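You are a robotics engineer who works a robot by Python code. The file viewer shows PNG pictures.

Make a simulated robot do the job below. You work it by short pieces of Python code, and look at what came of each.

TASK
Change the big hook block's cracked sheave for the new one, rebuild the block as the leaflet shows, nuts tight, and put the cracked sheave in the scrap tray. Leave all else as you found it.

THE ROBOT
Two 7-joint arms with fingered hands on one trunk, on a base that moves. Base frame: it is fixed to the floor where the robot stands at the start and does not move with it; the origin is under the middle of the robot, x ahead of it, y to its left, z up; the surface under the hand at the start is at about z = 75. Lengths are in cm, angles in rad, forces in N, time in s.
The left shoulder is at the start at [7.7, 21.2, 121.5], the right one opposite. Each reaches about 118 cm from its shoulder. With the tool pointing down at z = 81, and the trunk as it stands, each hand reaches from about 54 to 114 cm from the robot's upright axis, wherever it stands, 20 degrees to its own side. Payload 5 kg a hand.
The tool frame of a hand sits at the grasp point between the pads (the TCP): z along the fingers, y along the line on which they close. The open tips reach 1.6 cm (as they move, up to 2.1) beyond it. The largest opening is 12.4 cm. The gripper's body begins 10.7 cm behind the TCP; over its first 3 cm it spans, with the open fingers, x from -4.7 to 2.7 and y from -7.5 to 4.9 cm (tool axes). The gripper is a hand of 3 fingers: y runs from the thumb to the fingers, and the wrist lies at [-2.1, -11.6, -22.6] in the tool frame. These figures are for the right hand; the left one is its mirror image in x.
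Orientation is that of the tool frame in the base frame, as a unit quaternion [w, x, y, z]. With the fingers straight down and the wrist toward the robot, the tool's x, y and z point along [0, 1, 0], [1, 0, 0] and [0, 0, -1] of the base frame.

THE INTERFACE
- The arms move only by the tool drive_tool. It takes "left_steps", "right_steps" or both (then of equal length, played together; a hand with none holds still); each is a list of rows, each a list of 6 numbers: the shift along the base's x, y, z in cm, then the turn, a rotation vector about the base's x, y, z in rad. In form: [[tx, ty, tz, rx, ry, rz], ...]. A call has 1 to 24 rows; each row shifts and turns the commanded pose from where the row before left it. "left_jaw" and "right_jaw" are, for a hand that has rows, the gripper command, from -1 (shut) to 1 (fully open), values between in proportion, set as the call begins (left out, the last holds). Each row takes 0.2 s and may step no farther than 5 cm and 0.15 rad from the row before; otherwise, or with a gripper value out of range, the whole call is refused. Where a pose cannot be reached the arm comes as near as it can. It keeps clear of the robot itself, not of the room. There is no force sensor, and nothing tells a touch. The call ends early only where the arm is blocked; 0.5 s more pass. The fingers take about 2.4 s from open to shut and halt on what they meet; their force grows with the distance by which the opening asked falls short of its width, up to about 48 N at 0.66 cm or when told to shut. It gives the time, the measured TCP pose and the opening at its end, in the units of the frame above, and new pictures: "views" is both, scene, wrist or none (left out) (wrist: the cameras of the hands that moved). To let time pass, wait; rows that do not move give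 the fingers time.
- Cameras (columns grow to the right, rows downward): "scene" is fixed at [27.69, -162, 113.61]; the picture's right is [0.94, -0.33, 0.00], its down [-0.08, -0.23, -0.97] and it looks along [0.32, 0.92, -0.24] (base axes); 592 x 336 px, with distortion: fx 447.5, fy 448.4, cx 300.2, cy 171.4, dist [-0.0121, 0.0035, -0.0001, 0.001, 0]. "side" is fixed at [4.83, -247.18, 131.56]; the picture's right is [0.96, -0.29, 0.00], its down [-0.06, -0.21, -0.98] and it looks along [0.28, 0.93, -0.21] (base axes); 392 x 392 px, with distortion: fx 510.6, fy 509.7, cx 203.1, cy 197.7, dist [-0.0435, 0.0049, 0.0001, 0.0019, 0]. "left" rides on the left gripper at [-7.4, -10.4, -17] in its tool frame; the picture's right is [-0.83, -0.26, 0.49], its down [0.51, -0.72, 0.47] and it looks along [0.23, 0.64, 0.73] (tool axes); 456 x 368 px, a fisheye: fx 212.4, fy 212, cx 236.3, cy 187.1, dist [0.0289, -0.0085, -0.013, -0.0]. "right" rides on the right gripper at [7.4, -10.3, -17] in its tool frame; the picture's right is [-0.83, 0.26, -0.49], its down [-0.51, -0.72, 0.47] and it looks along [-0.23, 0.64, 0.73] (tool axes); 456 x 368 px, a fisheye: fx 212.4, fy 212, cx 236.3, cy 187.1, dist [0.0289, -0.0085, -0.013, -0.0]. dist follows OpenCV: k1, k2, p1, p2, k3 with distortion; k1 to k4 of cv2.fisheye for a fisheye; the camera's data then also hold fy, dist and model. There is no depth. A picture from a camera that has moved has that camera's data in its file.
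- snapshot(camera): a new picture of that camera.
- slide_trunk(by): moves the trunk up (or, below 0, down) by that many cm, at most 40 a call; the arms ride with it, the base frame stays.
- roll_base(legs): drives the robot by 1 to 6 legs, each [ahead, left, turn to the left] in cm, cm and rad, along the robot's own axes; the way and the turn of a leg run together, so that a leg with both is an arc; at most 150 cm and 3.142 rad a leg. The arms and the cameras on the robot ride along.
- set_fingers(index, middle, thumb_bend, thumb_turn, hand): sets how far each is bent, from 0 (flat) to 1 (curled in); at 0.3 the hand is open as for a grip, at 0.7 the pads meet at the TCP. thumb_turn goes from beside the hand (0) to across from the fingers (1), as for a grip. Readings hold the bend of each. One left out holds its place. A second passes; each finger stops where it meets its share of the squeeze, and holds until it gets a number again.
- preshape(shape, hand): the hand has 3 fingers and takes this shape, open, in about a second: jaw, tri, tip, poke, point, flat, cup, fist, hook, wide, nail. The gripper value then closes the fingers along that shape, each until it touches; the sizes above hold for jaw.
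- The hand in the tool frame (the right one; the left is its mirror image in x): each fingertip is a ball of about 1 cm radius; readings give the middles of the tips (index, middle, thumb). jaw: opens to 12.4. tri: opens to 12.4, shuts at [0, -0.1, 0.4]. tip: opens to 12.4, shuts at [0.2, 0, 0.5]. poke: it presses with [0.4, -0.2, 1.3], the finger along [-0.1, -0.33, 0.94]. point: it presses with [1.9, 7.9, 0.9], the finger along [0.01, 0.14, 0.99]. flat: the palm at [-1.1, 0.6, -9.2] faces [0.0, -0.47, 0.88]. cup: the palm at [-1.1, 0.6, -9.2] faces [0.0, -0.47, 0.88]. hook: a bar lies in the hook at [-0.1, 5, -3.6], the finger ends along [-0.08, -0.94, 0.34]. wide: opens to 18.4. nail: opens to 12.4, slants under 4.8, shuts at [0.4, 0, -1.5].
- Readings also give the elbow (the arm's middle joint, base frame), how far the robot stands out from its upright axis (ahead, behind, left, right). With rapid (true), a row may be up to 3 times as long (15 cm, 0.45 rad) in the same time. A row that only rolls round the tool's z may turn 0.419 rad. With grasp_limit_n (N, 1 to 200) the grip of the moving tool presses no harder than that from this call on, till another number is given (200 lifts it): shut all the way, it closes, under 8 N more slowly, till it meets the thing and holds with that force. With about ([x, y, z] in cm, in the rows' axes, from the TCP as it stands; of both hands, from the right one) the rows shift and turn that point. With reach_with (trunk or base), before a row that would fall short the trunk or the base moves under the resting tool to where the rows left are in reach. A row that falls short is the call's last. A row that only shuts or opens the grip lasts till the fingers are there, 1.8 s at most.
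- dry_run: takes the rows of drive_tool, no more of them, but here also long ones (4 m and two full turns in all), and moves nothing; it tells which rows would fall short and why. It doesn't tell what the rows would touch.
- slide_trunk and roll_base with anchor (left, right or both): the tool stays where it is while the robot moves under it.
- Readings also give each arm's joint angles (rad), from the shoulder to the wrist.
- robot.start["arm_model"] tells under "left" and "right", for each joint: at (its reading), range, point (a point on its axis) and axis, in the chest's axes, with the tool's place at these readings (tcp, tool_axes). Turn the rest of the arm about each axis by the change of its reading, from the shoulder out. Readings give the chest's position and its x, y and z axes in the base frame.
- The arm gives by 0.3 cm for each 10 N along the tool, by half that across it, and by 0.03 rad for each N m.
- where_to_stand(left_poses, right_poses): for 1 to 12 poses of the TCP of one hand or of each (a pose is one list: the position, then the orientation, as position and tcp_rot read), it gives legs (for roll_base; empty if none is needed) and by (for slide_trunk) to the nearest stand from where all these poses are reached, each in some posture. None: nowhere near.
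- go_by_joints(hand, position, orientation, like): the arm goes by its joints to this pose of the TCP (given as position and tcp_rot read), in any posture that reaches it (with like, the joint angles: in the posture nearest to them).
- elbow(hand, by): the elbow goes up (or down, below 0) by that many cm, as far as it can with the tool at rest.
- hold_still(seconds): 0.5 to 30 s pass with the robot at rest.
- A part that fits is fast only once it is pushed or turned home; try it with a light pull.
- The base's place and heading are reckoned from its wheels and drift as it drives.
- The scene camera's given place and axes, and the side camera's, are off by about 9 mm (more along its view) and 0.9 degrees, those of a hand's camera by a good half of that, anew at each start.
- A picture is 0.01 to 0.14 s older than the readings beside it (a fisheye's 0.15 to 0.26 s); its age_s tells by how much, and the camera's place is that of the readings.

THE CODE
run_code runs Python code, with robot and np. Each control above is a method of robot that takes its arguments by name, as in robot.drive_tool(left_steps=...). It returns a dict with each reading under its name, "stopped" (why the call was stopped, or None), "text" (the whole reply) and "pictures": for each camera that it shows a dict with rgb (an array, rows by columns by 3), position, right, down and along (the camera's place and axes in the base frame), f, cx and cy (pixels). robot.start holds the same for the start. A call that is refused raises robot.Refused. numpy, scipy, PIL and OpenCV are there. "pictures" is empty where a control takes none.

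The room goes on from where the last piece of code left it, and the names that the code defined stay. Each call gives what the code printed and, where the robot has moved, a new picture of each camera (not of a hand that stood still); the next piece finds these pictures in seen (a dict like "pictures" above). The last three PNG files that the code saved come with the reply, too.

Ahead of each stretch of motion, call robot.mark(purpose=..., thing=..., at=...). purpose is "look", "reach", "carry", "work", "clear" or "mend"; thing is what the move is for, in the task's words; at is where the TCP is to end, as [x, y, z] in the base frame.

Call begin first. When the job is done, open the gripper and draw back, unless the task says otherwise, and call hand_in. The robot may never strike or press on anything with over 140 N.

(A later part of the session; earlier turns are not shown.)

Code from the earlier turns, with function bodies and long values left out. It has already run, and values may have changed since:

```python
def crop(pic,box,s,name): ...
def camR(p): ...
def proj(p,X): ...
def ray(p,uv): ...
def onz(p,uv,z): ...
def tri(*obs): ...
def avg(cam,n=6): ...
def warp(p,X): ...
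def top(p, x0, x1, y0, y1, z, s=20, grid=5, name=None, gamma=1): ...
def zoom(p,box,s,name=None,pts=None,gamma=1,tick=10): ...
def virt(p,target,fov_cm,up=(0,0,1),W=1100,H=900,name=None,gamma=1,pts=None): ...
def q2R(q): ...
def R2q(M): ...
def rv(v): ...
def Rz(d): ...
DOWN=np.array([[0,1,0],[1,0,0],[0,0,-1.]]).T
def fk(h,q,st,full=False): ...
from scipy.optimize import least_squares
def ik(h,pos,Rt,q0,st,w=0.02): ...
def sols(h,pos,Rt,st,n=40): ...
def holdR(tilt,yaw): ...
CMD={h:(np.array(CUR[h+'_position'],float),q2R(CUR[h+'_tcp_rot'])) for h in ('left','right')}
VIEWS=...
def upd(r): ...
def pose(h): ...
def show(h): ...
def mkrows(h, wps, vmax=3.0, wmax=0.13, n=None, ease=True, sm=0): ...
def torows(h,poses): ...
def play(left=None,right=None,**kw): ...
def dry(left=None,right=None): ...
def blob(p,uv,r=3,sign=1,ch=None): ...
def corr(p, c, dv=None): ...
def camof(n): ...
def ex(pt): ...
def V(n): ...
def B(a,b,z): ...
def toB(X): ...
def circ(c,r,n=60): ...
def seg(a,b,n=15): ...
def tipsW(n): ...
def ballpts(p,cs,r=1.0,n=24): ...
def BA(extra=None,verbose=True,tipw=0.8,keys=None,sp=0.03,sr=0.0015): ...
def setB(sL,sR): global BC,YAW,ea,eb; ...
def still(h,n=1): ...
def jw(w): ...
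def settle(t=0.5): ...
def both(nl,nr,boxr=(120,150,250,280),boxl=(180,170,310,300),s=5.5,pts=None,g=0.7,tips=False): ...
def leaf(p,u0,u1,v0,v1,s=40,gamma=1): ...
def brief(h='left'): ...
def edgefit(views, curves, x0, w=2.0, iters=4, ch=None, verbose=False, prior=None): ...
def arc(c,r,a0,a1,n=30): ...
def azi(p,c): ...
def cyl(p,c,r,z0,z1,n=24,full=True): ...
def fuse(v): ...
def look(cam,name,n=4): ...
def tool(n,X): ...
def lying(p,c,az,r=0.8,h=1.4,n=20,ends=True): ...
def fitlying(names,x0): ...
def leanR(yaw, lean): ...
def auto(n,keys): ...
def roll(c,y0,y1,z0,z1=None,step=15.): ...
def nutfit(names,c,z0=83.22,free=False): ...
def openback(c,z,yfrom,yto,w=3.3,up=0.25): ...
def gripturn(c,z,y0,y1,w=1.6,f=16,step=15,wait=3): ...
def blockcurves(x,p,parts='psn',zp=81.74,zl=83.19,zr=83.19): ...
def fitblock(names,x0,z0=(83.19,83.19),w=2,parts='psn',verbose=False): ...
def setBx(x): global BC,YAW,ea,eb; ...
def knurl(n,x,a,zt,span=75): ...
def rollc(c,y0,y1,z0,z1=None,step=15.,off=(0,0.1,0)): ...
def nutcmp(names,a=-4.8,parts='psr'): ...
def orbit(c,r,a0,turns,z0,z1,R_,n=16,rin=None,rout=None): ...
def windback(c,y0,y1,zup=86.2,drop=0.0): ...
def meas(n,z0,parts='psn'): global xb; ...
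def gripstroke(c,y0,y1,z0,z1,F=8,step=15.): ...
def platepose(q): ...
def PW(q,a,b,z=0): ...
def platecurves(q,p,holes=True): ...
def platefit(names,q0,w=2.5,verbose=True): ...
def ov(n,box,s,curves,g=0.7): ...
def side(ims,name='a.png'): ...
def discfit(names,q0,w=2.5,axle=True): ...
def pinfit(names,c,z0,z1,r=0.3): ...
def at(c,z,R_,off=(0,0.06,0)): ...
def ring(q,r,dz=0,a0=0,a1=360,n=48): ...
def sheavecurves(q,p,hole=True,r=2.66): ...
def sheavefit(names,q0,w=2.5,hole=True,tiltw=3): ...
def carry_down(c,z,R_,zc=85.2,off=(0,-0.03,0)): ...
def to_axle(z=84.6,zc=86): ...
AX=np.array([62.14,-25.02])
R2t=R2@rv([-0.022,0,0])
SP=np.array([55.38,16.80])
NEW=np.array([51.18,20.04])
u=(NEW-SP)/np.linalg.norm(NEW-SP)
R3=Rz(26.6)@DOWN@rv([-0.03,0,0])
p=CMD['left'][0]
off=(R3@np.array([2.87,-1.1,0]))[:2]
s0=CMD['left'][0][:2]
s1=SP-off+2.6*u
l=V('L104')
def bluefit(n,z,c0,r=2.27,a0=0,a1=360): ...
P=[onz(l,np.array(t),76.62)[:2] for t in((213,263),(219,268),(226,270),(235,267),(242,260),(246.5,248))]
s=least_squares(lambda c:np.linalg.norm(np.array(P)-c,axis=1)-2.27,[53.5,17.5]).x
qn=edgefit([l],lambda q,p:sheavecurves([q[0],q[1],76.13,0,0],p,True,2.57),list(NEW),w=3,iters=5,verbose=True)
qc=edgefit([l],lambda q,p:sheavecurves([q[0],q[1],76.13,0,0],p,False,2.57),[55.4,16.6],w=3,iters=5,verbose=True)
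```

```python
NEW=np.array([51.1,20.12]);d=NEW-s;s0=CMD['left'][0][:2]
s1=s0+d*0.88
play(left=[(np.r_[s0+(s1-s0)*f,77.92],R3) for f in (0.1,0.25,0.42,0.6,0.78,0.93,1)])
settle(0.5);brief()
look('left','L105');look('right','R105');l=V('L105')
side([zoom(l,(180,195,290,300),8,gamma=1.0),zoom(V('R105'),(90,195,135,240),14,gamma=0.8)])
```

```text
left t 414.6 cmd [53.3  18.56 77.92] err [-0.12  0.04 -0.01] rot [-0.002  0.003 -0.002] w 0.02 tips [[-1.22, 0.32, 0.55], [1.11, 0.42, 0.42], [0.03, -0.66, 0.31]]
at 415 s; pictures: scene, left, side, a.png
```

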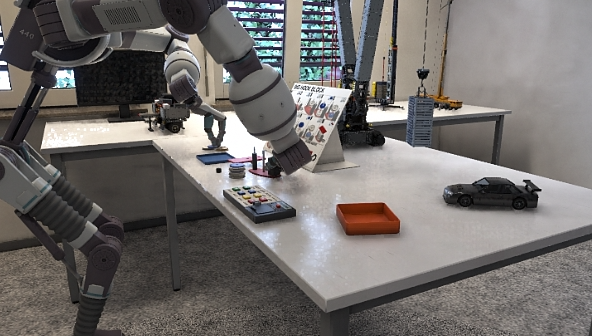

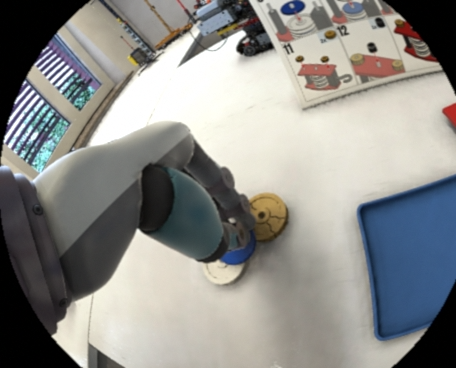

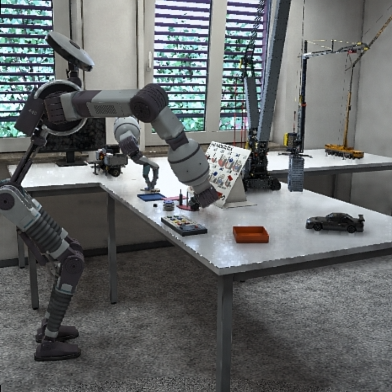

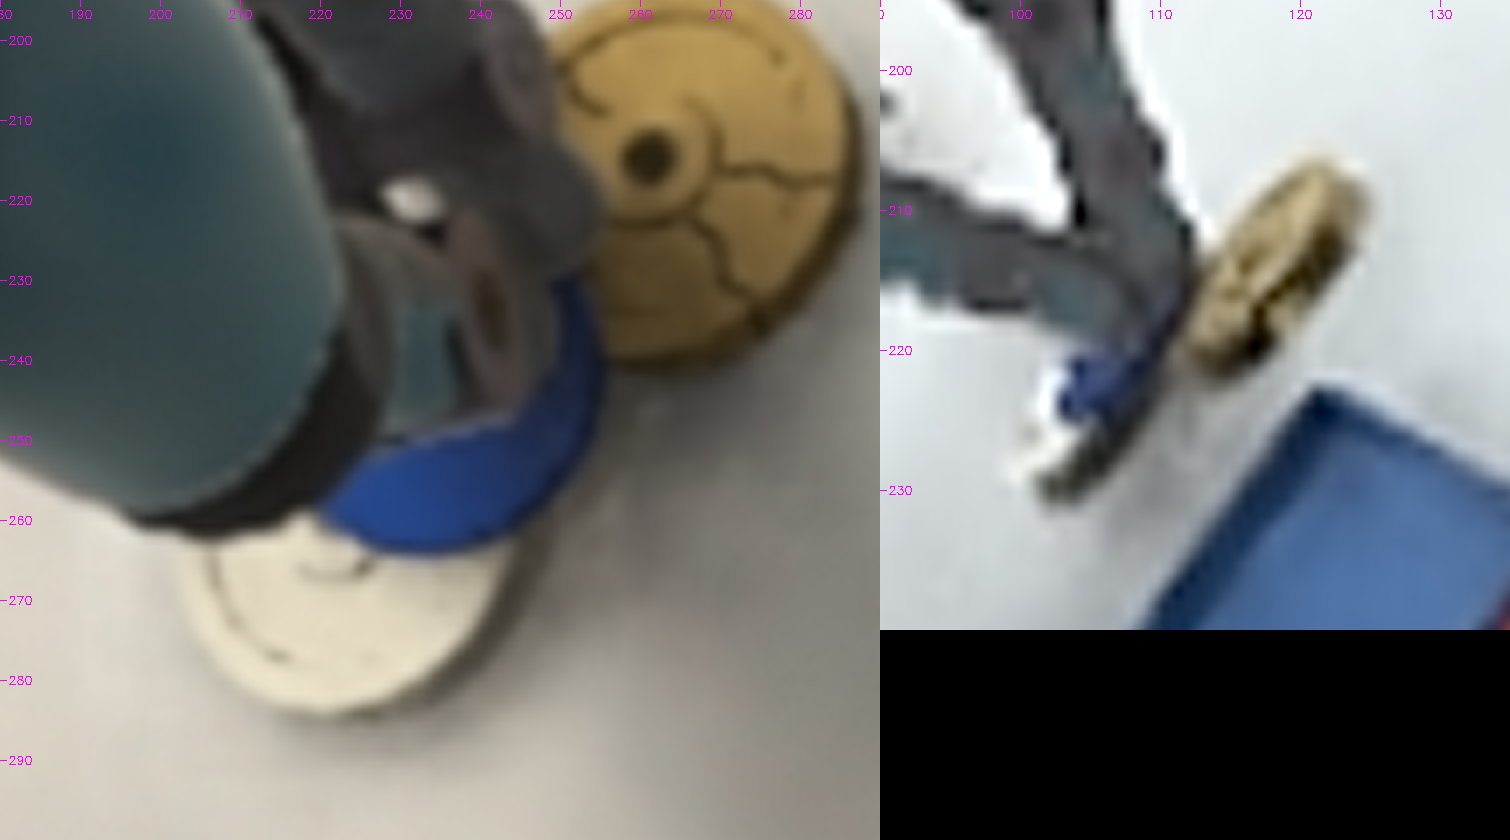

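```python
P=[onz(l,np.array(t),76.62)[:2] for t in((219.5,259.5),(225,263),(232,264.2),(241,262.3),(249,256),(254,246),(254.6,238),(253,231))]
f=least_squares(lambda c:np.linalg.norm(np.array(P)-c,axis=1)-2.27,[52.5,18.5]);s=f.x;print(s,f.fun.round(2),tool('L105',np.r_[s,76.62]))
qn=edgefit([l],lambda q,p:sheavecurves([q[0],q[1],76.13,0,0],p,False,2.57),list(NEW+[-0.2,0.2]),w=3,iters=5,verbose=True);print('new',qn)
qc=edgefit([l],lambda q,p:sheavecurves([q[0],q[1],76.13,0,0],p,True,2.57),[55.4,16.6],w=3,iters=5,verbose=True);print('cracked',qc,onz(l,np.array([261.3,214.5]),76.13))
side([ov('L105',(190,180,300,295),7,[arc(np.r_[s,76.62],2.27,0,360,48)]+sheavecurves([qn[0],qn[1],76.13,0,0],l,True,2.57)+sheavecurves([qc[0],qc[1],76.13,0,0],l,False,2.57),1.0),ov('R105',(90,195,135,240),16,[arc(np.r_[s,76.62],2.27,0,360,24),arc(np.r_[qn,76.13],2.57,0,360,24),arc(np.r_[qc,76.13],2.57,0,360,24),ballpts(V('R105'),tipsW('L105'),0.92,12)])])
print(tri((V('L102'),np.array([241.7,233.3])),(V('L104'),np.array([206.3,271]))),tri((V('L102'),np.array([241.7,233.3])),(V('L103'),np.array([187.3,289.3]))))
```

```text
[52.03109082 19.09967238] [ 0.1   0.01 -0.05 -0.02  0.01  0.02  0.01  0.04] [ 1.03 -0.79  1.29]
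med res 0.31 n 34
new [50.68299882 20.4421163 ]
med res 0.38 n 64
cracked [55.28451543 16.63142001] [55.27229393 16.70251992 76.13      ]
(array([51.07, 19.75, 76.64]), [[0.0, -0.0], [-0.0, 0.0]]) (array([51.26, 20.38, 75.86]), [[0.0, -1.5], [0.4, 1.3]])
at 415 s; pictures: a.png
```

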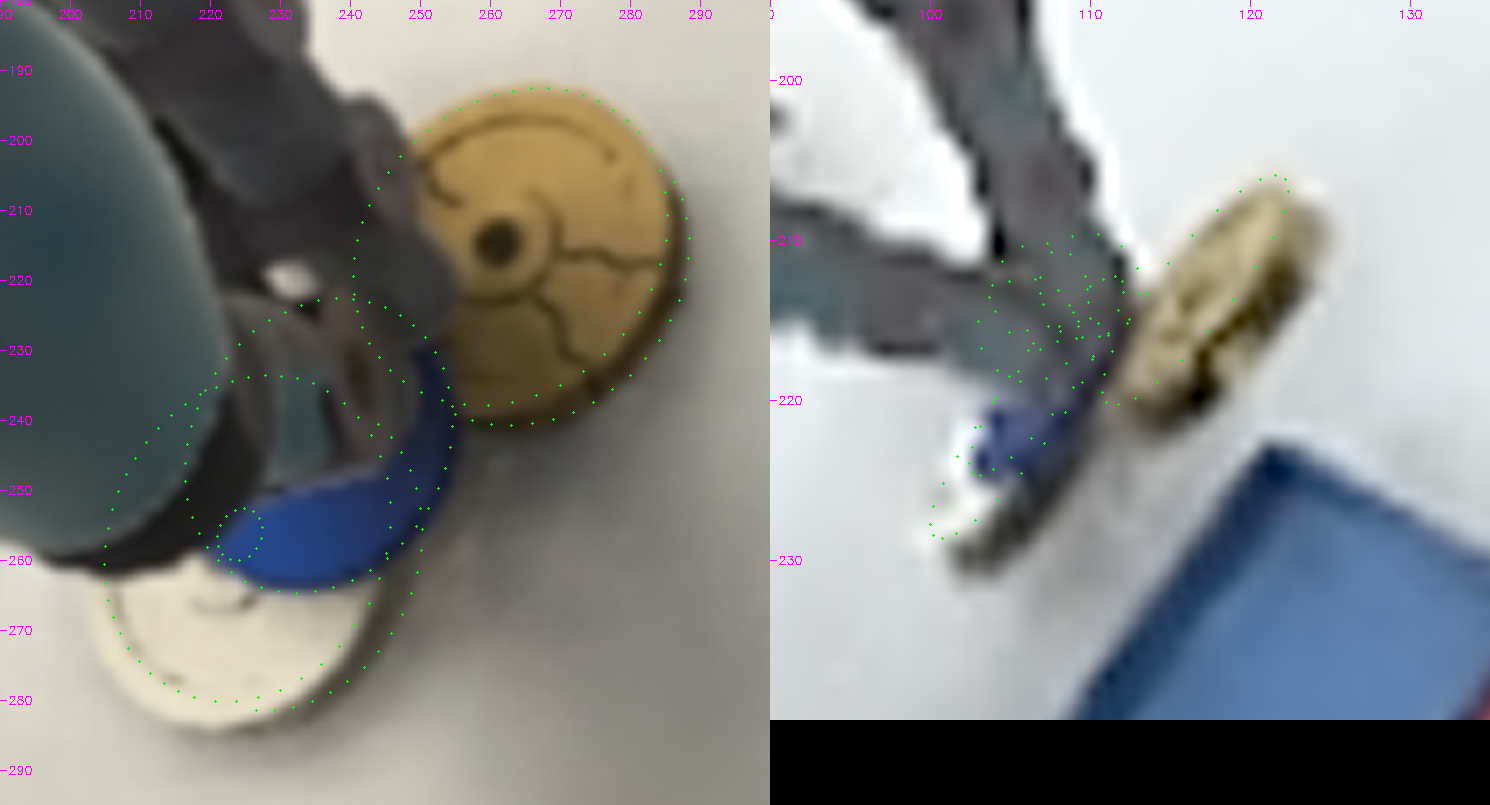

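```python
p=CMD['left'][0];R4=Rz(39)@DOWN@rv([-0.015,0,0])
robot.mark(purpose='mend',thing='lowest spacer',at=[s[0],s[1],76.8])
play(left=[(p+[0,0,0.5],R3),(p+[0,0,1.2],R3)])
play(left=mkrows('left',[(np.r_[s+[0.5,-0.2],79.6],Rz(34)@DOWN),(np.r_[s,79.2],R4)],n=5),left_jaw=jw(5.6))
settle(0.5);brief()
look('left','L106');look('right','R106');l=V('L106')
s=bluefit('L106',76.62,s);print(s,tool('L106',np.r_[s,76.62]))
qn=edgefit([l],lambda q,p:sheavecurves([q[0],q[1],76.13,0,0],p,False,2.57),[50.3,20.5],w=3,iters=5,verbose=True);print('new',qn)
qc=edgefit([l],lambda q,p:sheavecurves([q[0],q[1],76.13,0,0],p,True,2.57),[55.3,16.6],w=3,iters=5,verbose=True);print('cracked',qc)
side([ov('L106',(190,180,310,295),7,[arc(np.r_[s,76.62],2.27,0,360,48)]+sheavecurves([qn[0],qn[1],76.13,0,0],l,True,2.57)+sheavecurves([qc[0],qc[1],76.13,0,0],l,False,2.57),1.0),ov('R106',(90,195,135,240),16,[arc(np.r_[s,76.62],2.27,0,360,24),arc(np.r_[qn,76.13],2.57,0,360,24),arc(np.r_[qc,76.13],2.57,0,360,24)])])
```

```text
left t 417.3 cmd [52.03 19.1  79.2 ] err [-0.07 -0.05 -0.04] rot [ 0.002 -0.001  0.001] w 5.44 tips [[-1.24, 3.68, 0.47], [1.22, 3.7, 0.52], [0.0, -3.84, 0.41]]
med res 0.20 n 38
[52.15873415 19.20420755] [-0.05  0.23  2.57]
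med res 0.22 n 26
new [50.23628372 20.43503123]
med res 0.40 n 60
cracked [55.38703401 16.66797122]
at 417 s; pictures: scene, left, side, a.png
```

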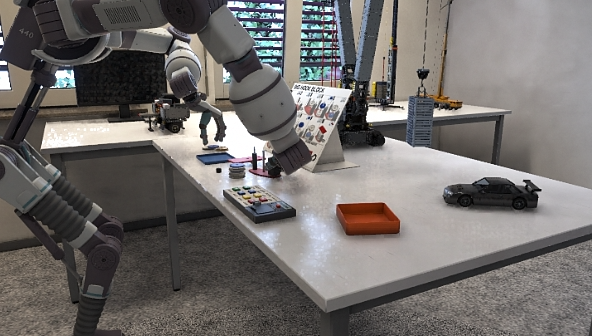

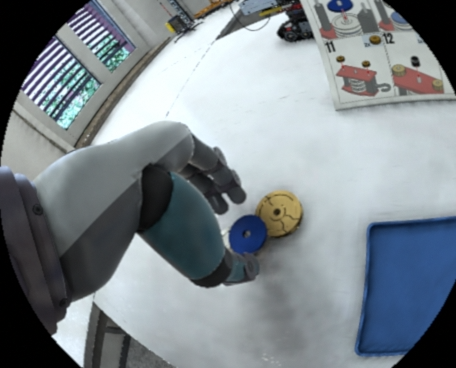

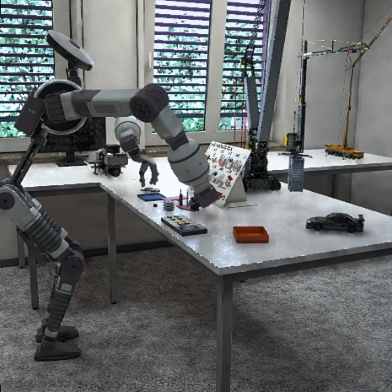

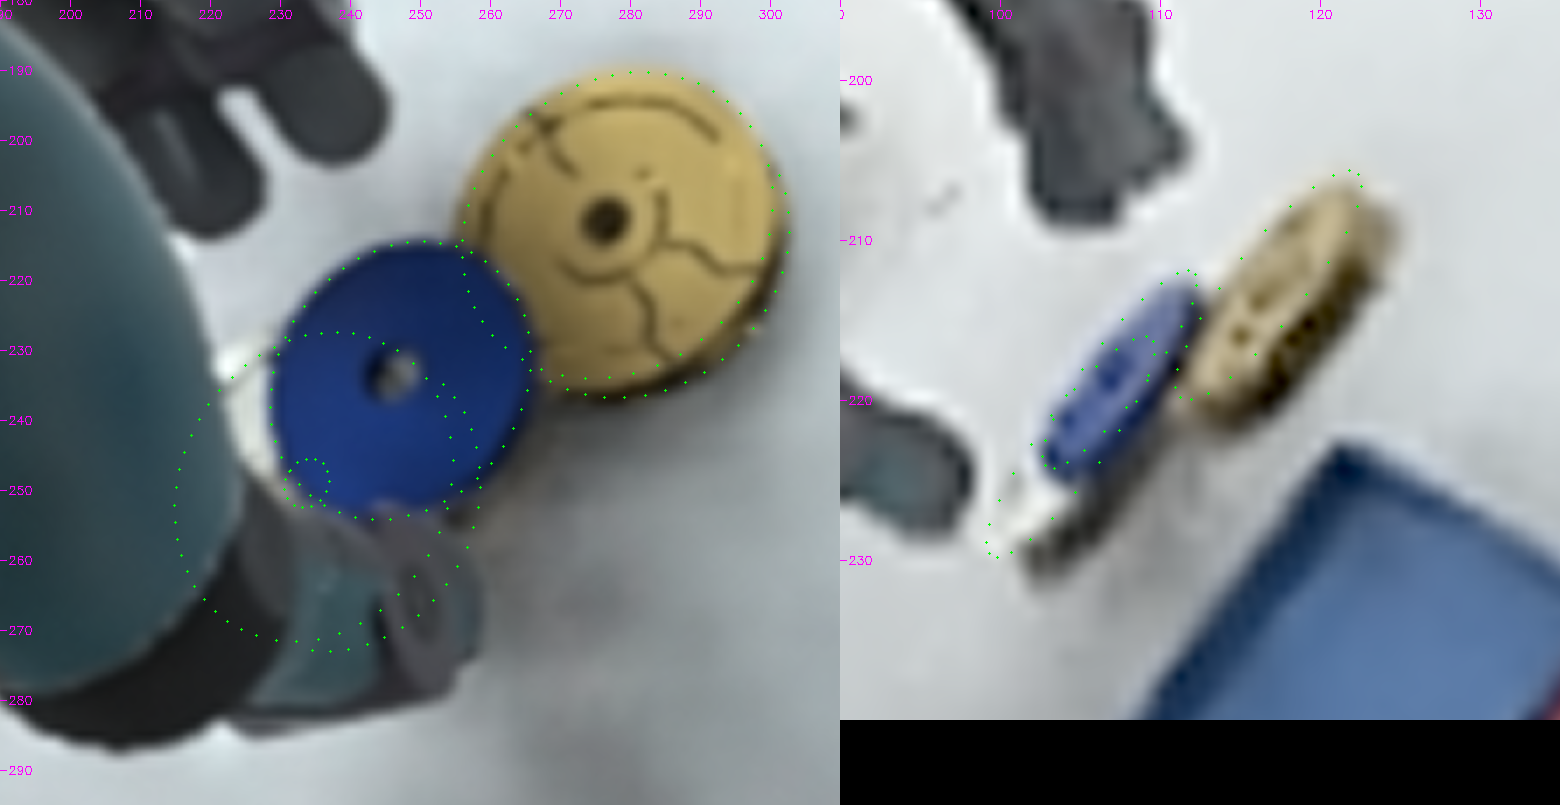

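```python
R4=Rz(43)@DOWN@rv([-0.015,0,0]);c=s+[0.03,0.0]
play(left=[(np.r_[0.5*(c+CMD['left'][0][:2]),78.6],Rz(41)@DOWN),(np.r_[c,77.7],R4),(np.r_[c,77.05],R4),(np.r_[c,76.8],R4)])
play(left=still('left',4),left_jaw=jw(3.4),grasp_limit_n=2)
brief()
look('left','L107');look('right','R107');l=V('L107');print(tipsW('L107').round(2))
s2=bluefit('L107',76.62,s);print(s2,tool('L107',np.r_[s2,76.62]))
side([zoom(l,(190,180,310,295),7),zoom(V('R107'),(90,195,135,240),16,gamma=0.8)])
```

```text
left t 419.8 cmd [52.19 19.2  76.8 ] err [-0.18 -0.08 -0.02] rot [-0.002 -0.006 -0.001] w 4.05 tips [[-1.18, 2.87, 0.46], [1.17, 2.96, 0.47], [0.05, -3.35, 0.47]]
[[54.92 20.27 76.43]
 [53.39 22.05 76.41]
 [49.54 16.93 76.32]]
med res 0.24 n 25
[51.96732022 18.91783015] [-0.16 -0.21  0.22]
at 420 s; pictures: scene, left, side, a.png
```

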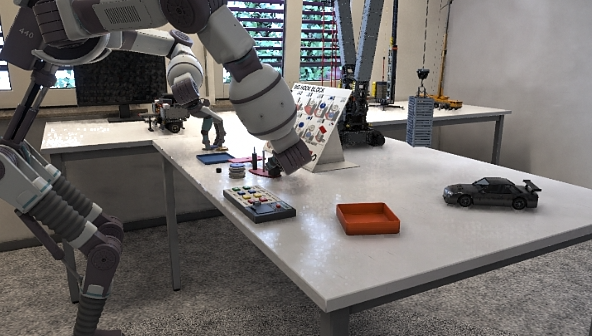

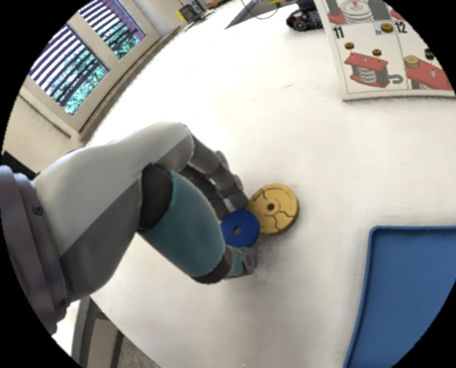

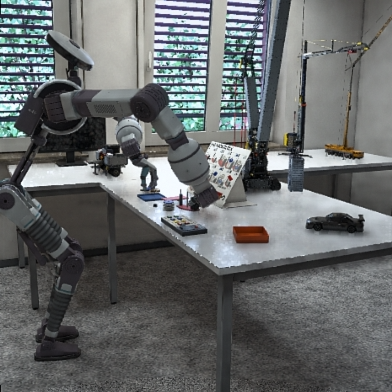

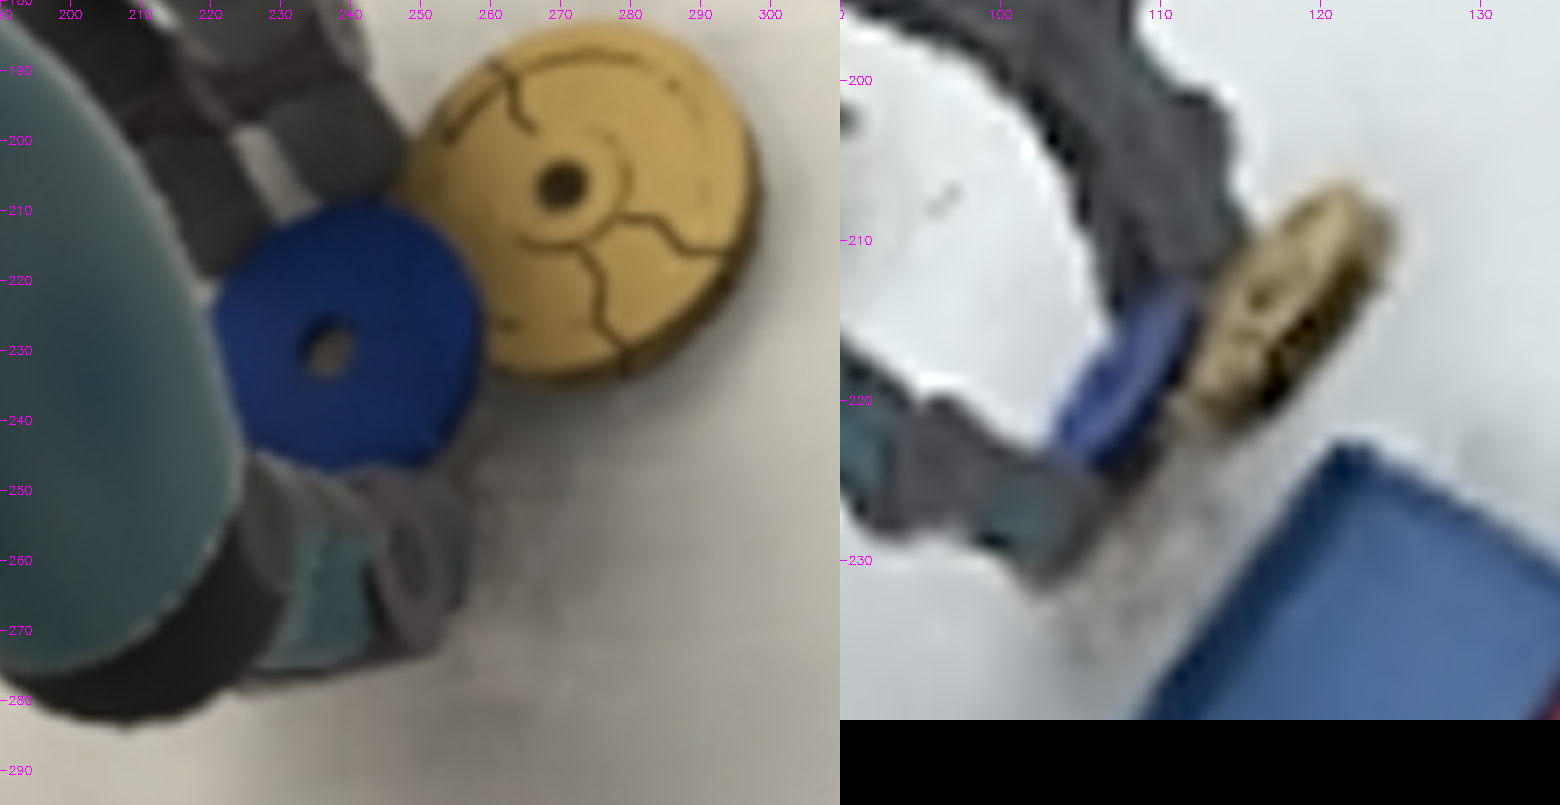

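```python
NEW=np.array([50.27,20.5])
robot.mark(purpose='carry',thing='lowest spacer',at=[NEW[0],NEW[1],77.3])
c=CMD['left'][0][:2];t=at(NEW,0,R4,(-0.05,-0.12,0))[0][:2]+[0.05,0.03]
play(left=[(np.r_[c,77.2],R4),(np.r_[c,77.8],R4),(np.r_[c+(t-c)*0.4,78.15],R4),(np.r_[c+(t-c)*0.85,78.15],R4),(np.r_[t,78.0],R4)])
settle(0.5);brief()
look('left','L108');look('right','R108');l=V('L108')
zs=VIEWS['L108']['tp'][2]-0.22
s2=bluefit('L108',zs,NEW);print(s2,tool('L108',np.r_[s2,zs]))
qn=edgefit([l],lambda q,p:[ring([q[0],q[1],76.13,0,0],2.57,0,azi(p,np.r_[q[:2],76])-75,azi(p,np.r_[q[:2],76])+60,30),ring([q[0],q[1],76.13,0,0],2.57,-1,azi(p,np.r_[q[:2],76])-60,azi(p,np.r_[q[:2],76])+60,30)],list(NEW),w=2.5,iters=5,verbose=True);print('new',qn)
side([ov('L108',(200,190,290,280),9,[arc(np.r_[s2,zs],2.27,0,360,48)]+sheavecurves([qn[0],qn[1],76.13,0,0],l,False,2.57),1.0),ov('R108',(85,195,130,240),16,[arc(np.r_[s2,zs],2.27,0,360,24),arc(np.r_[qn,76.13],2.57,0,360,24)])])
```

```text
left t 421.5 cmd [50.37 20.65 78.  ] err [ 0.01  0.02 -0.05] rot [-0.002 -0.006 -0.001] w 4.02 tips [[-1.18, 2.87, 0.46], [1.17, 2.96, 0.47], [0.05, -3.35, 0.47]]
med res 0.32 n 25
[50.26463235 20.39295262] [-0.14 -0.27  0.22]
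med res 0.20 n 40
new [50.25843672 20.31668989]
at 422 s; pictures: scene, left, side, a.png
```

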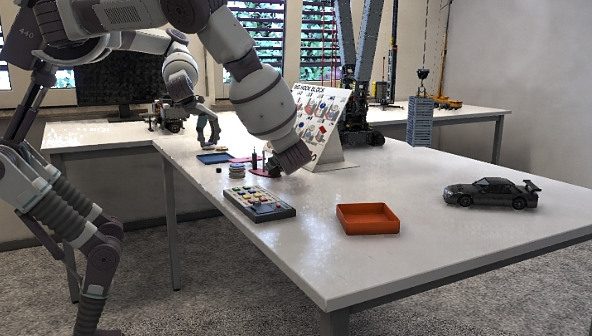

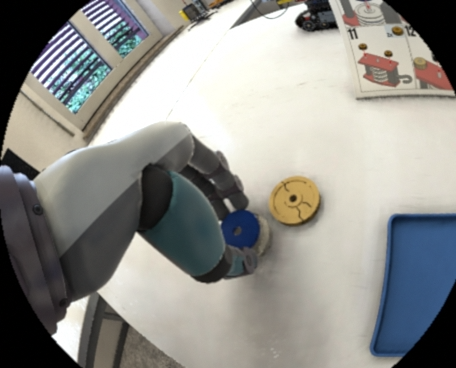

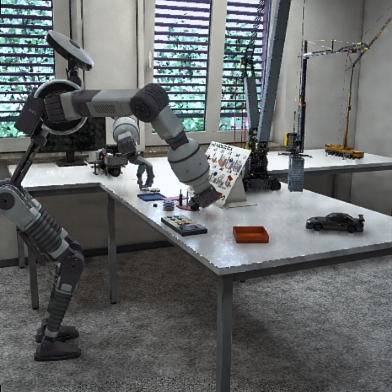

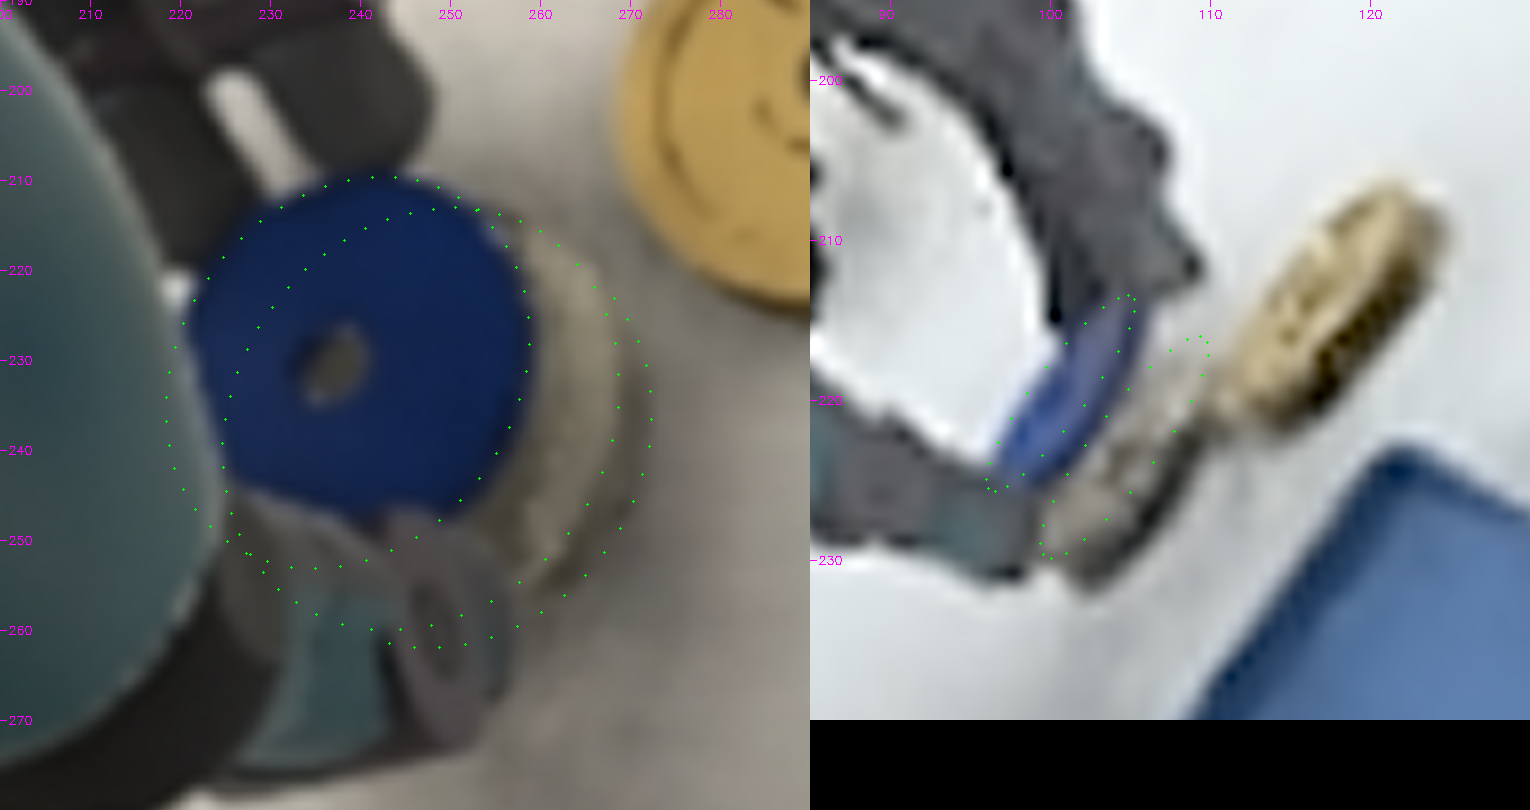

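```python
t=CMD['left'][0][:2]+[0,-0.05]
play(left=[(np.r_[t,77.6],R4),(np.r_[t,77.25],R4),(np.r_[t,77.15],R4)]);brief()
play(left=still('left',2),left_jaw=jw(5.5))
robot.mark(purpose='reach',thing='new sheave with the spacer',at=[t[0],t[1],76.7])
t2=t+[-0.08,-0.15]
play(left=[(np.r_[t2,76.85],R4),(np.r_[t2,76.72],R4)])
settle(0.5);brief()
look('left','L109');look('right','R109');l=V('L109')
def pairfit(n,zs,c0):
    v=V(n);s2=bluefit(n,zs+0.49,c0)
    qn=edgefit([v],lambda q,p:[ring([q[0],q[1],zs,0,0],2.57,0,azi(p,np.r_[q[:2],76])-75,azi(p,np.r_[q[:2],76])+50,30),ring([q[0],q[1],zs,0,0],2.57,-1,azi(p,np.r_[q[:2],76])-60,azi(p,np.r_[q[:2],76])+50,30)],list(c0),w=2.5,iters=5)
    print('spacer',s2.round(2),'sheave',qn.round(2),'diff',(s2-qn).round(2),'sheave in tool',tool(n,np.r_[qn,zs]))
    return s2,qn,ov(n,(200,190,285,275),9,[arc(np.r_[s2,zs+0.49],2.27,0,360,48)]+sheavecurves([qn[0],qn[1],zs,0,0],v,False,2.57),1.0)
s2,qn,im=pairfit('L109',76.13,NEW)
side([im,zoom(V('L109'),(200,190,285,275),9)])
```

```text
left t 422.4 cmd [50.37 20.6  77.15] err [-0.01  0.04 -0.03] rot [ 0.    -0.005 -0.001] w 4.02 tips [[-1.18, 2.87, 0.46], [1.17, 2.96, 0.47], [0.05, -3.35, 0.47]]
left t 425.2 cmd [50.29 20.45 76.72] err [-0.09  0.11 -0.06] rot [-0.001 -0.004 -0.001] w 5.38 tips [[-1.22, 3.68, 0.57], [1.2, 3.64, 0.49], [-0.04, -3.88, 0.41]]
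med res 0.55 n 29
spacer [50.31 20.49] sheave [50.35 20.4 ] diff [-0.04  0.09] sheave in tool [-0.12  0.03  0.57]
at 425 s; pictures: scene, left, side, a.png
```

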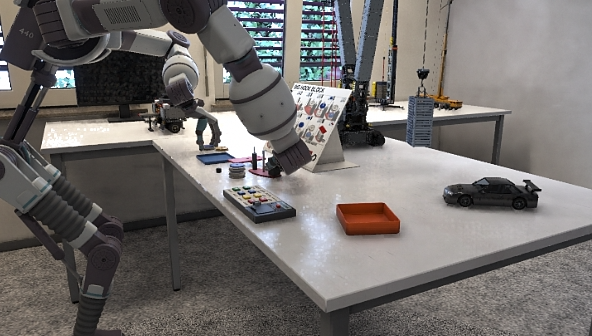

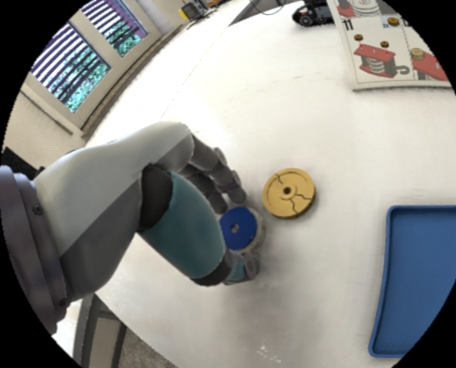

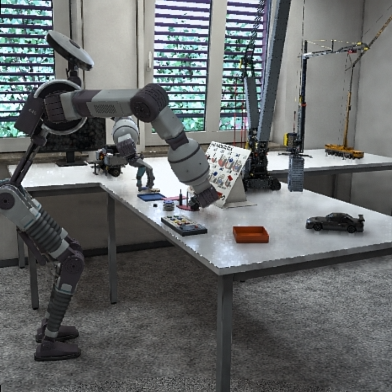

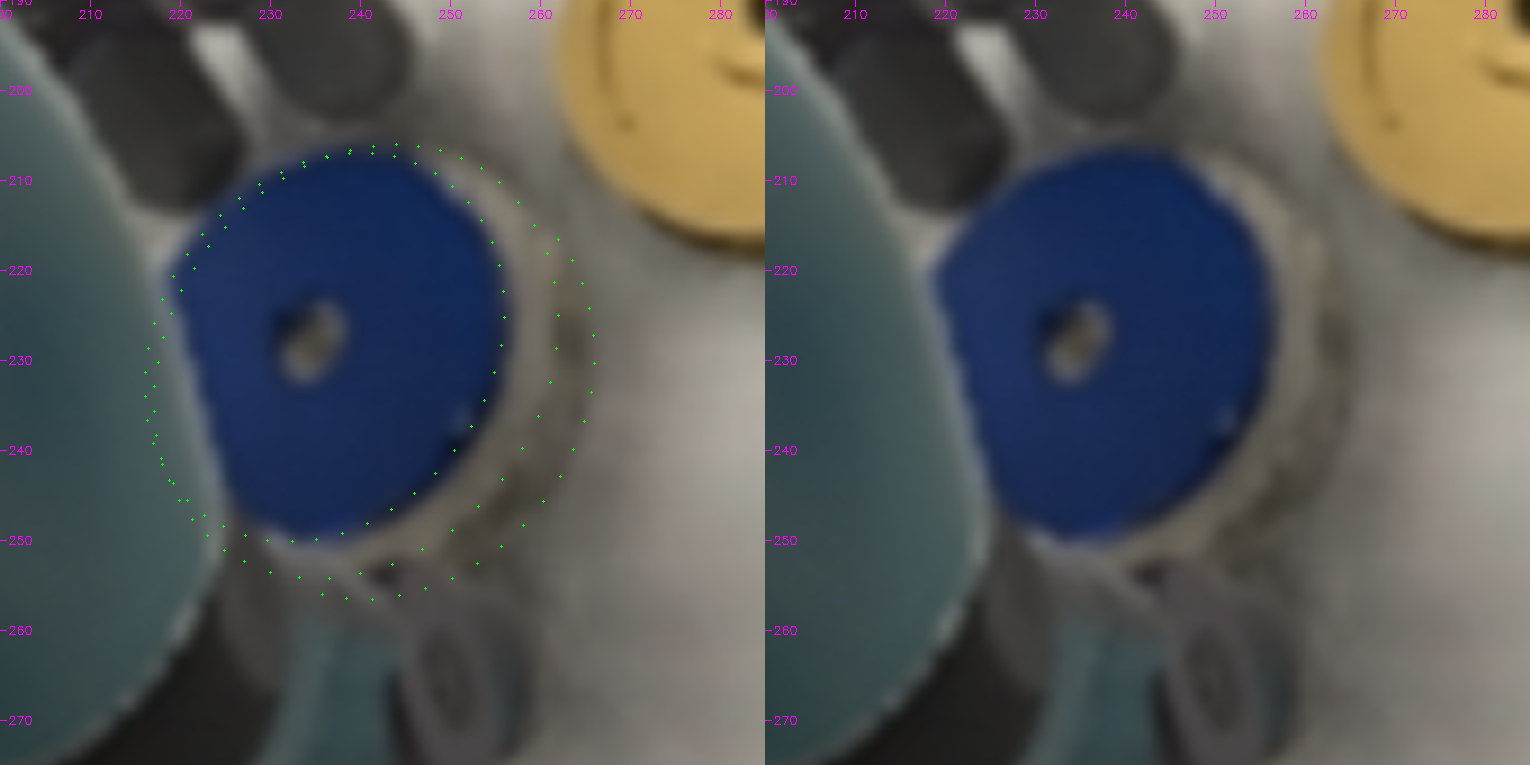

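```python
t2=CMD['left'][0][:2]+[0.08,-0.08]
play(left=[(np.r_[t2,76.68],R4)])
play(left=still('left',3),left_jaw=-1,grasp_limit_n=3);brief()
play(left=[(np.r_[t2,76.52],R4)]*2);brief()
look('left','L110');s2,qn,im0=pairfit('L110',76.13,NEW)
robot.mark(purpose='carry',thing='new sheave with the spacer',at=[AX[0],AX[1],77])
play(left=[(np.r_[t2,z],R4) for z in (76.9,77.4,78.0)])
brief()
look('left','L111');look('right','R111')
side([im0,zoom(V('L111'),(200,190,285,275),9)]);zoom(V('R111'),(85,195,130,240),16,'b.png',gamma=0.8)
```

```text
left t 427.3 cmd [50.37 20.37 76.68] err [-0.07 -0.08 -0.08] rot [-0.004 -0.    -0.001] w 4.48 tips [[-1.26, 3.07, 0.51], [1.25, 3.2, 0.51], [-0.07, -3.45, 0.37]]
left t 427.7 cmd [50.37 20.37 76.52] err [-0.1  -0.09  0.07] rot [-0.004 -0.    -0.001] w 4.45 tips [[-1.26, 3.07, 0.51], [1.25, 3.2, 0.51], [-0.07, -3.45, 0.37]]
med res 0.33 n 23
spacer [50.16 20.2 ] sheave [50.22 20.6 ] diff [-0.06 -0.4 ] sheave in tool [0.29 0.17 0.49]
left t 428.8 cmd [50.37 20.37 78.  ] err [-0.1   0.04  0.04] rot [-0.005 -0.002  0.001] w 3.89 tips [[-1.19, 2.7, 0.51], [1.34, 2.83, 0.44], [-0.07, -2.88, 0.29]]
at 429 s; pictures: scene, left, side, a.png, b.png
```

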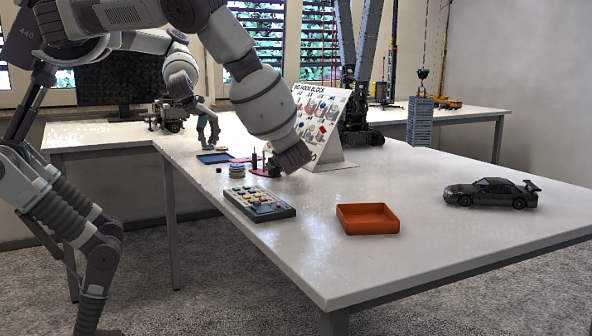

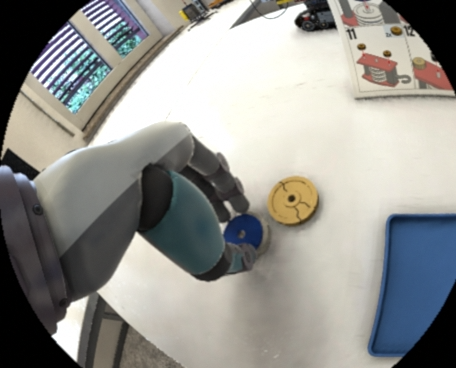

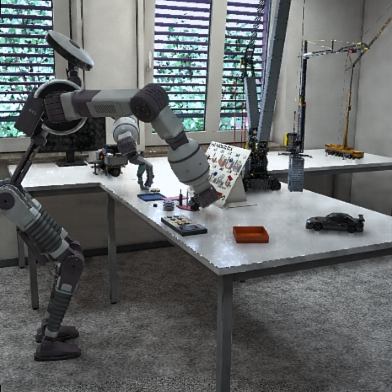

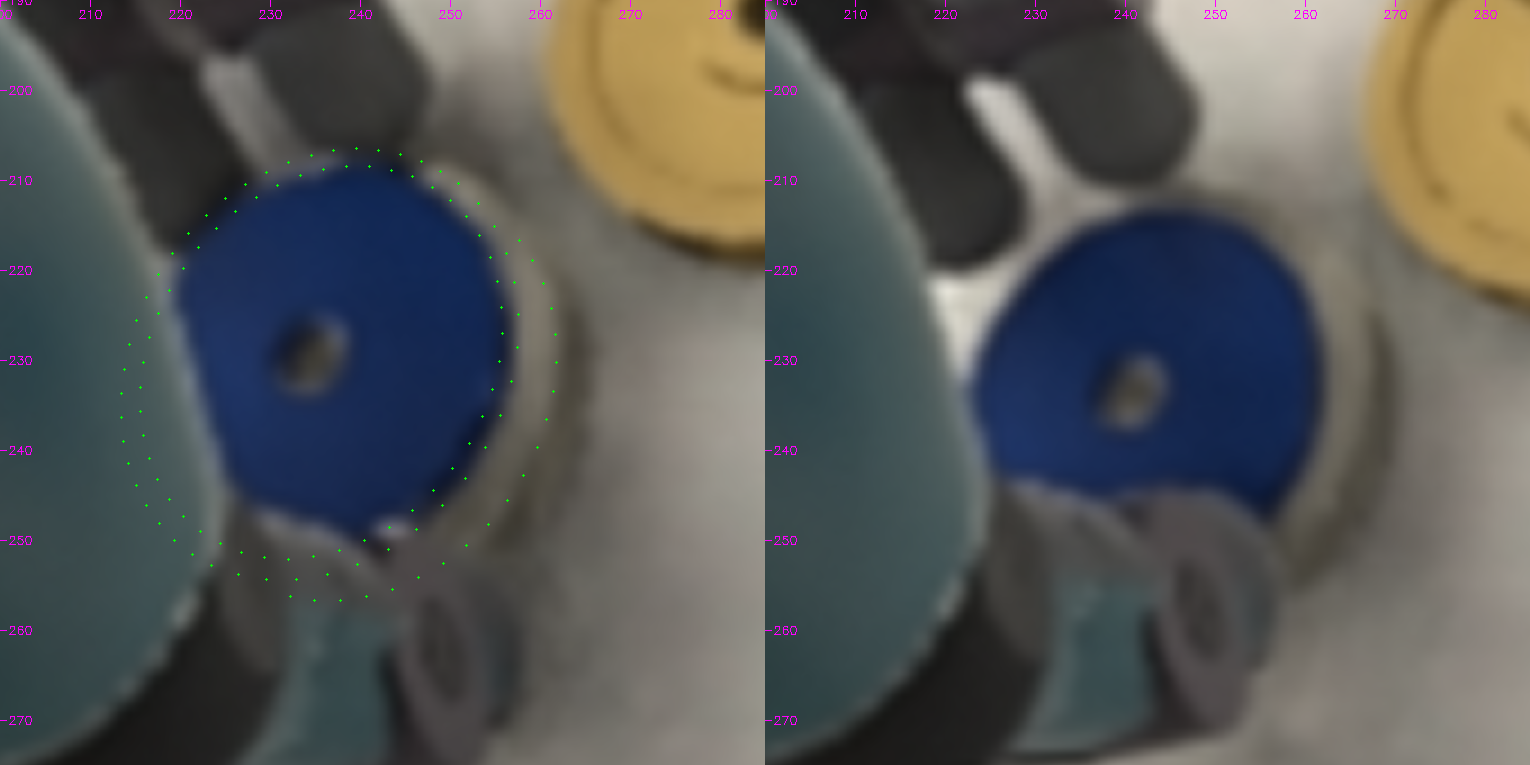

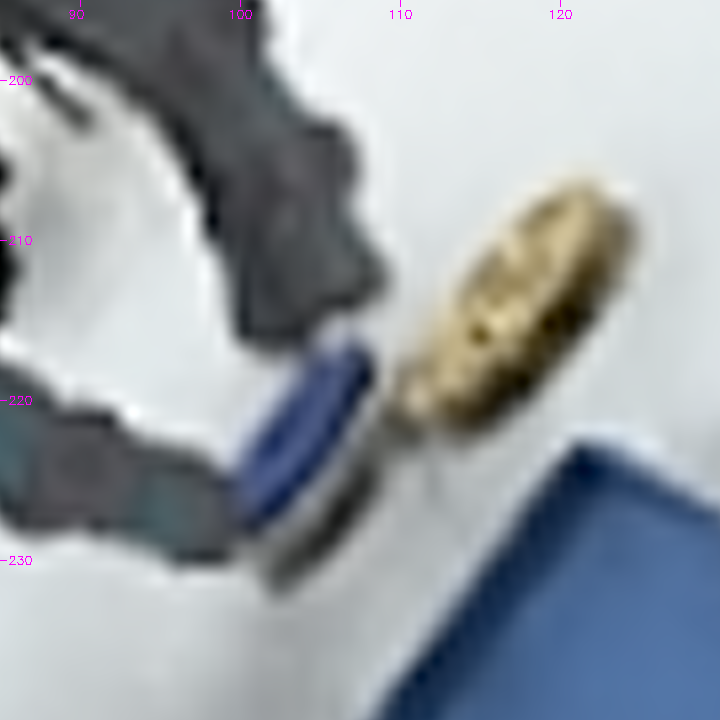

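```python
robot.mark(purpose='mend',thing='new sheave with the spacer',at=[NEW[0],NEW[1],76.75])
play(left=still('left',2),left_jaw=jw(5.6))
settle(0.5);brief()
look('left','L112')
s2,qn,im0=pairfit('L112',76.13,NEW)
NEW=0.5*(s2+qn);t2=at(NEW,0,R4,(0,-0.05,0))[0][:2]+[0.08,0.03]
play(left=[(np.r_[t2,77.4],R4),(np.r_[t2,76.9],R4),(np.r_[t2,76.75],R4)])
play(left=still('left',3),left_jaw=-1,grasp_limit_n=5);brief()
settle(0.5);brief()
look('left','L113');look('right','R113')
side([im0,zoom(V('L113'),(200,190,285,275),9)]);zoom(V('R113'),(85,195,130,240),16,'b.png',gamma=0.8)
```

```text
left t 430.8 cmd [50.37 20.37 78.  ] err [-0.12  0.03  0.05] rot [-0.003 -0.003  0.001] w 5.55 tips [[-1.26, 3.69, 0.55], [1.19, 3.8, 0.38], [-0.02, -3.94, 0.34]]
med res 0.29 n 33
spacer [50.16 20.3 ] sheave [50.41 20.72] diff [-0.25 -0.43] sheave in tool [0.17 0.29 1.82]
left t 433.2 cmd [50.4  20.58 76.75] err [-0.08  0.03 -0.12] rot [-0.005 -0.002  0.001] w 4.5 tips [[-1.36, 3.26, 0.49], [1.3, 3.19, 0.47], [-0.02, -3.3, 0.3]]
left t 433.7 cmd [50.4  20.58 76.75] err [-0.08  0.04 -0.11] rot [-0.002 -0.001  0.001] w 4.46 tips [[-1.36, 3.26, 0.49], [1.3, 3.19, 0.47], [-0.02, -3.3, 0.3]]
at 434 s; pictures: scene, left, side, a.png, b.png
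```

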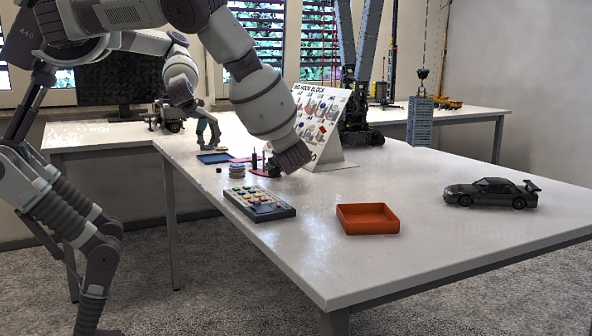

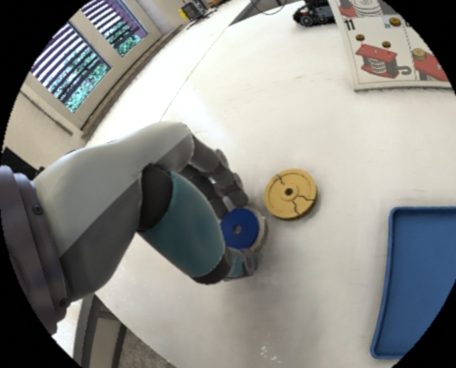

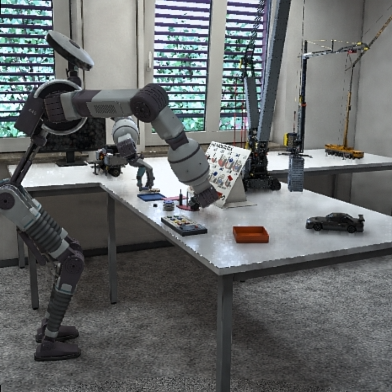

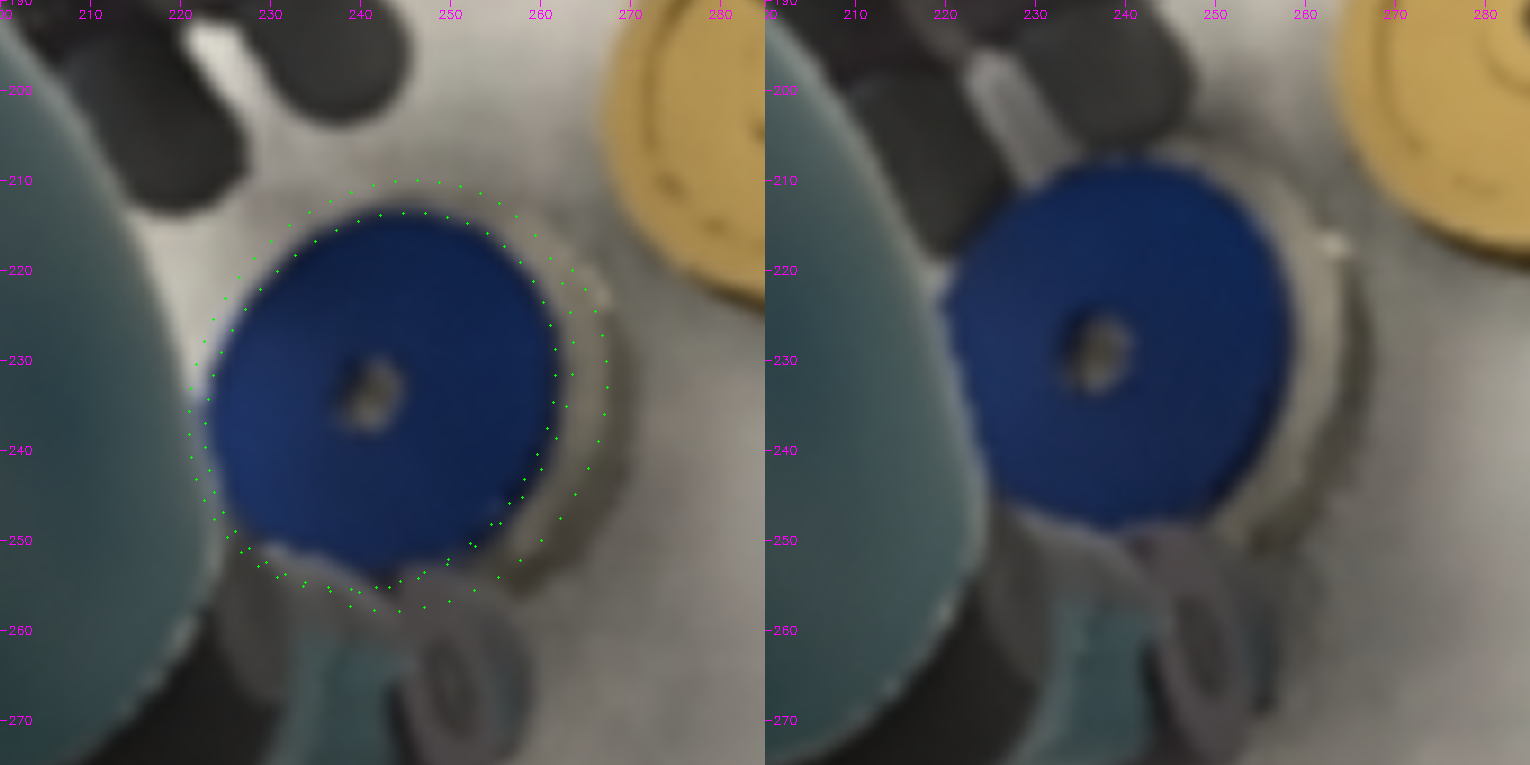

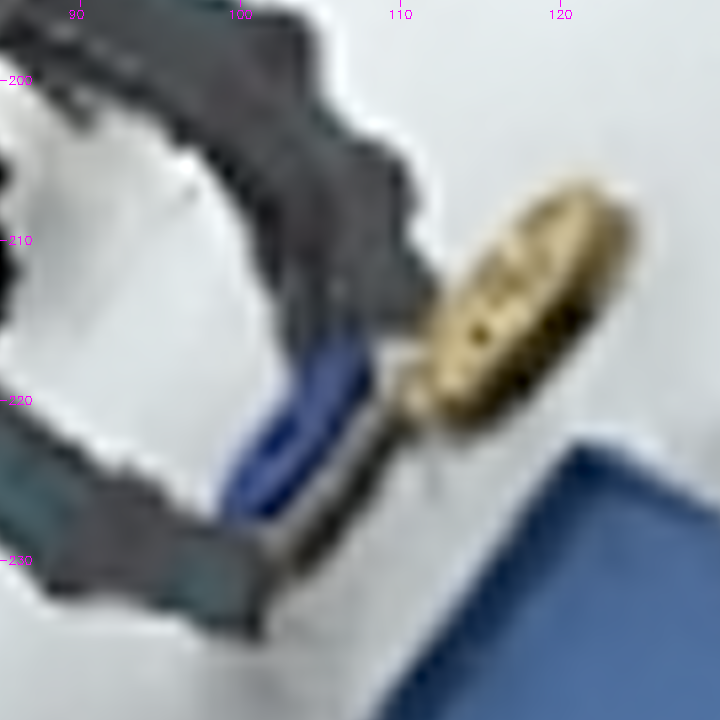

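```python
t2=CMD['left'][0][:2]
play(left=[(np.r_[t2,z],R4) for z in (76.85,77.0,77.2,77.35)])
brief()
look('left','L114');look('right','R114')
side([zoom(V('L113'),(200,190,285,275),9),zoom(V('L114'),(200,190,285,275),9)]);side([zoom(V('R113'),(85,195,130,240),16,gamma=0.8),zoom(V('R114'),(85,195,130,240),16,gamma=0.8)],'b.png')
```

```text
left t 435.0 cmd [50.4  20.58 77.35] err [ 0.01  0.04 -0.08] rot [-0.003 -0.003  0.001] w 3.94 tips [[-1.25, 2.81, 0.56], [1.3, 2.77, 0.45], [-0.13, -2.92, 0.27]]
at 435 s; pictures: scene, left, side, a.png, b.png
```

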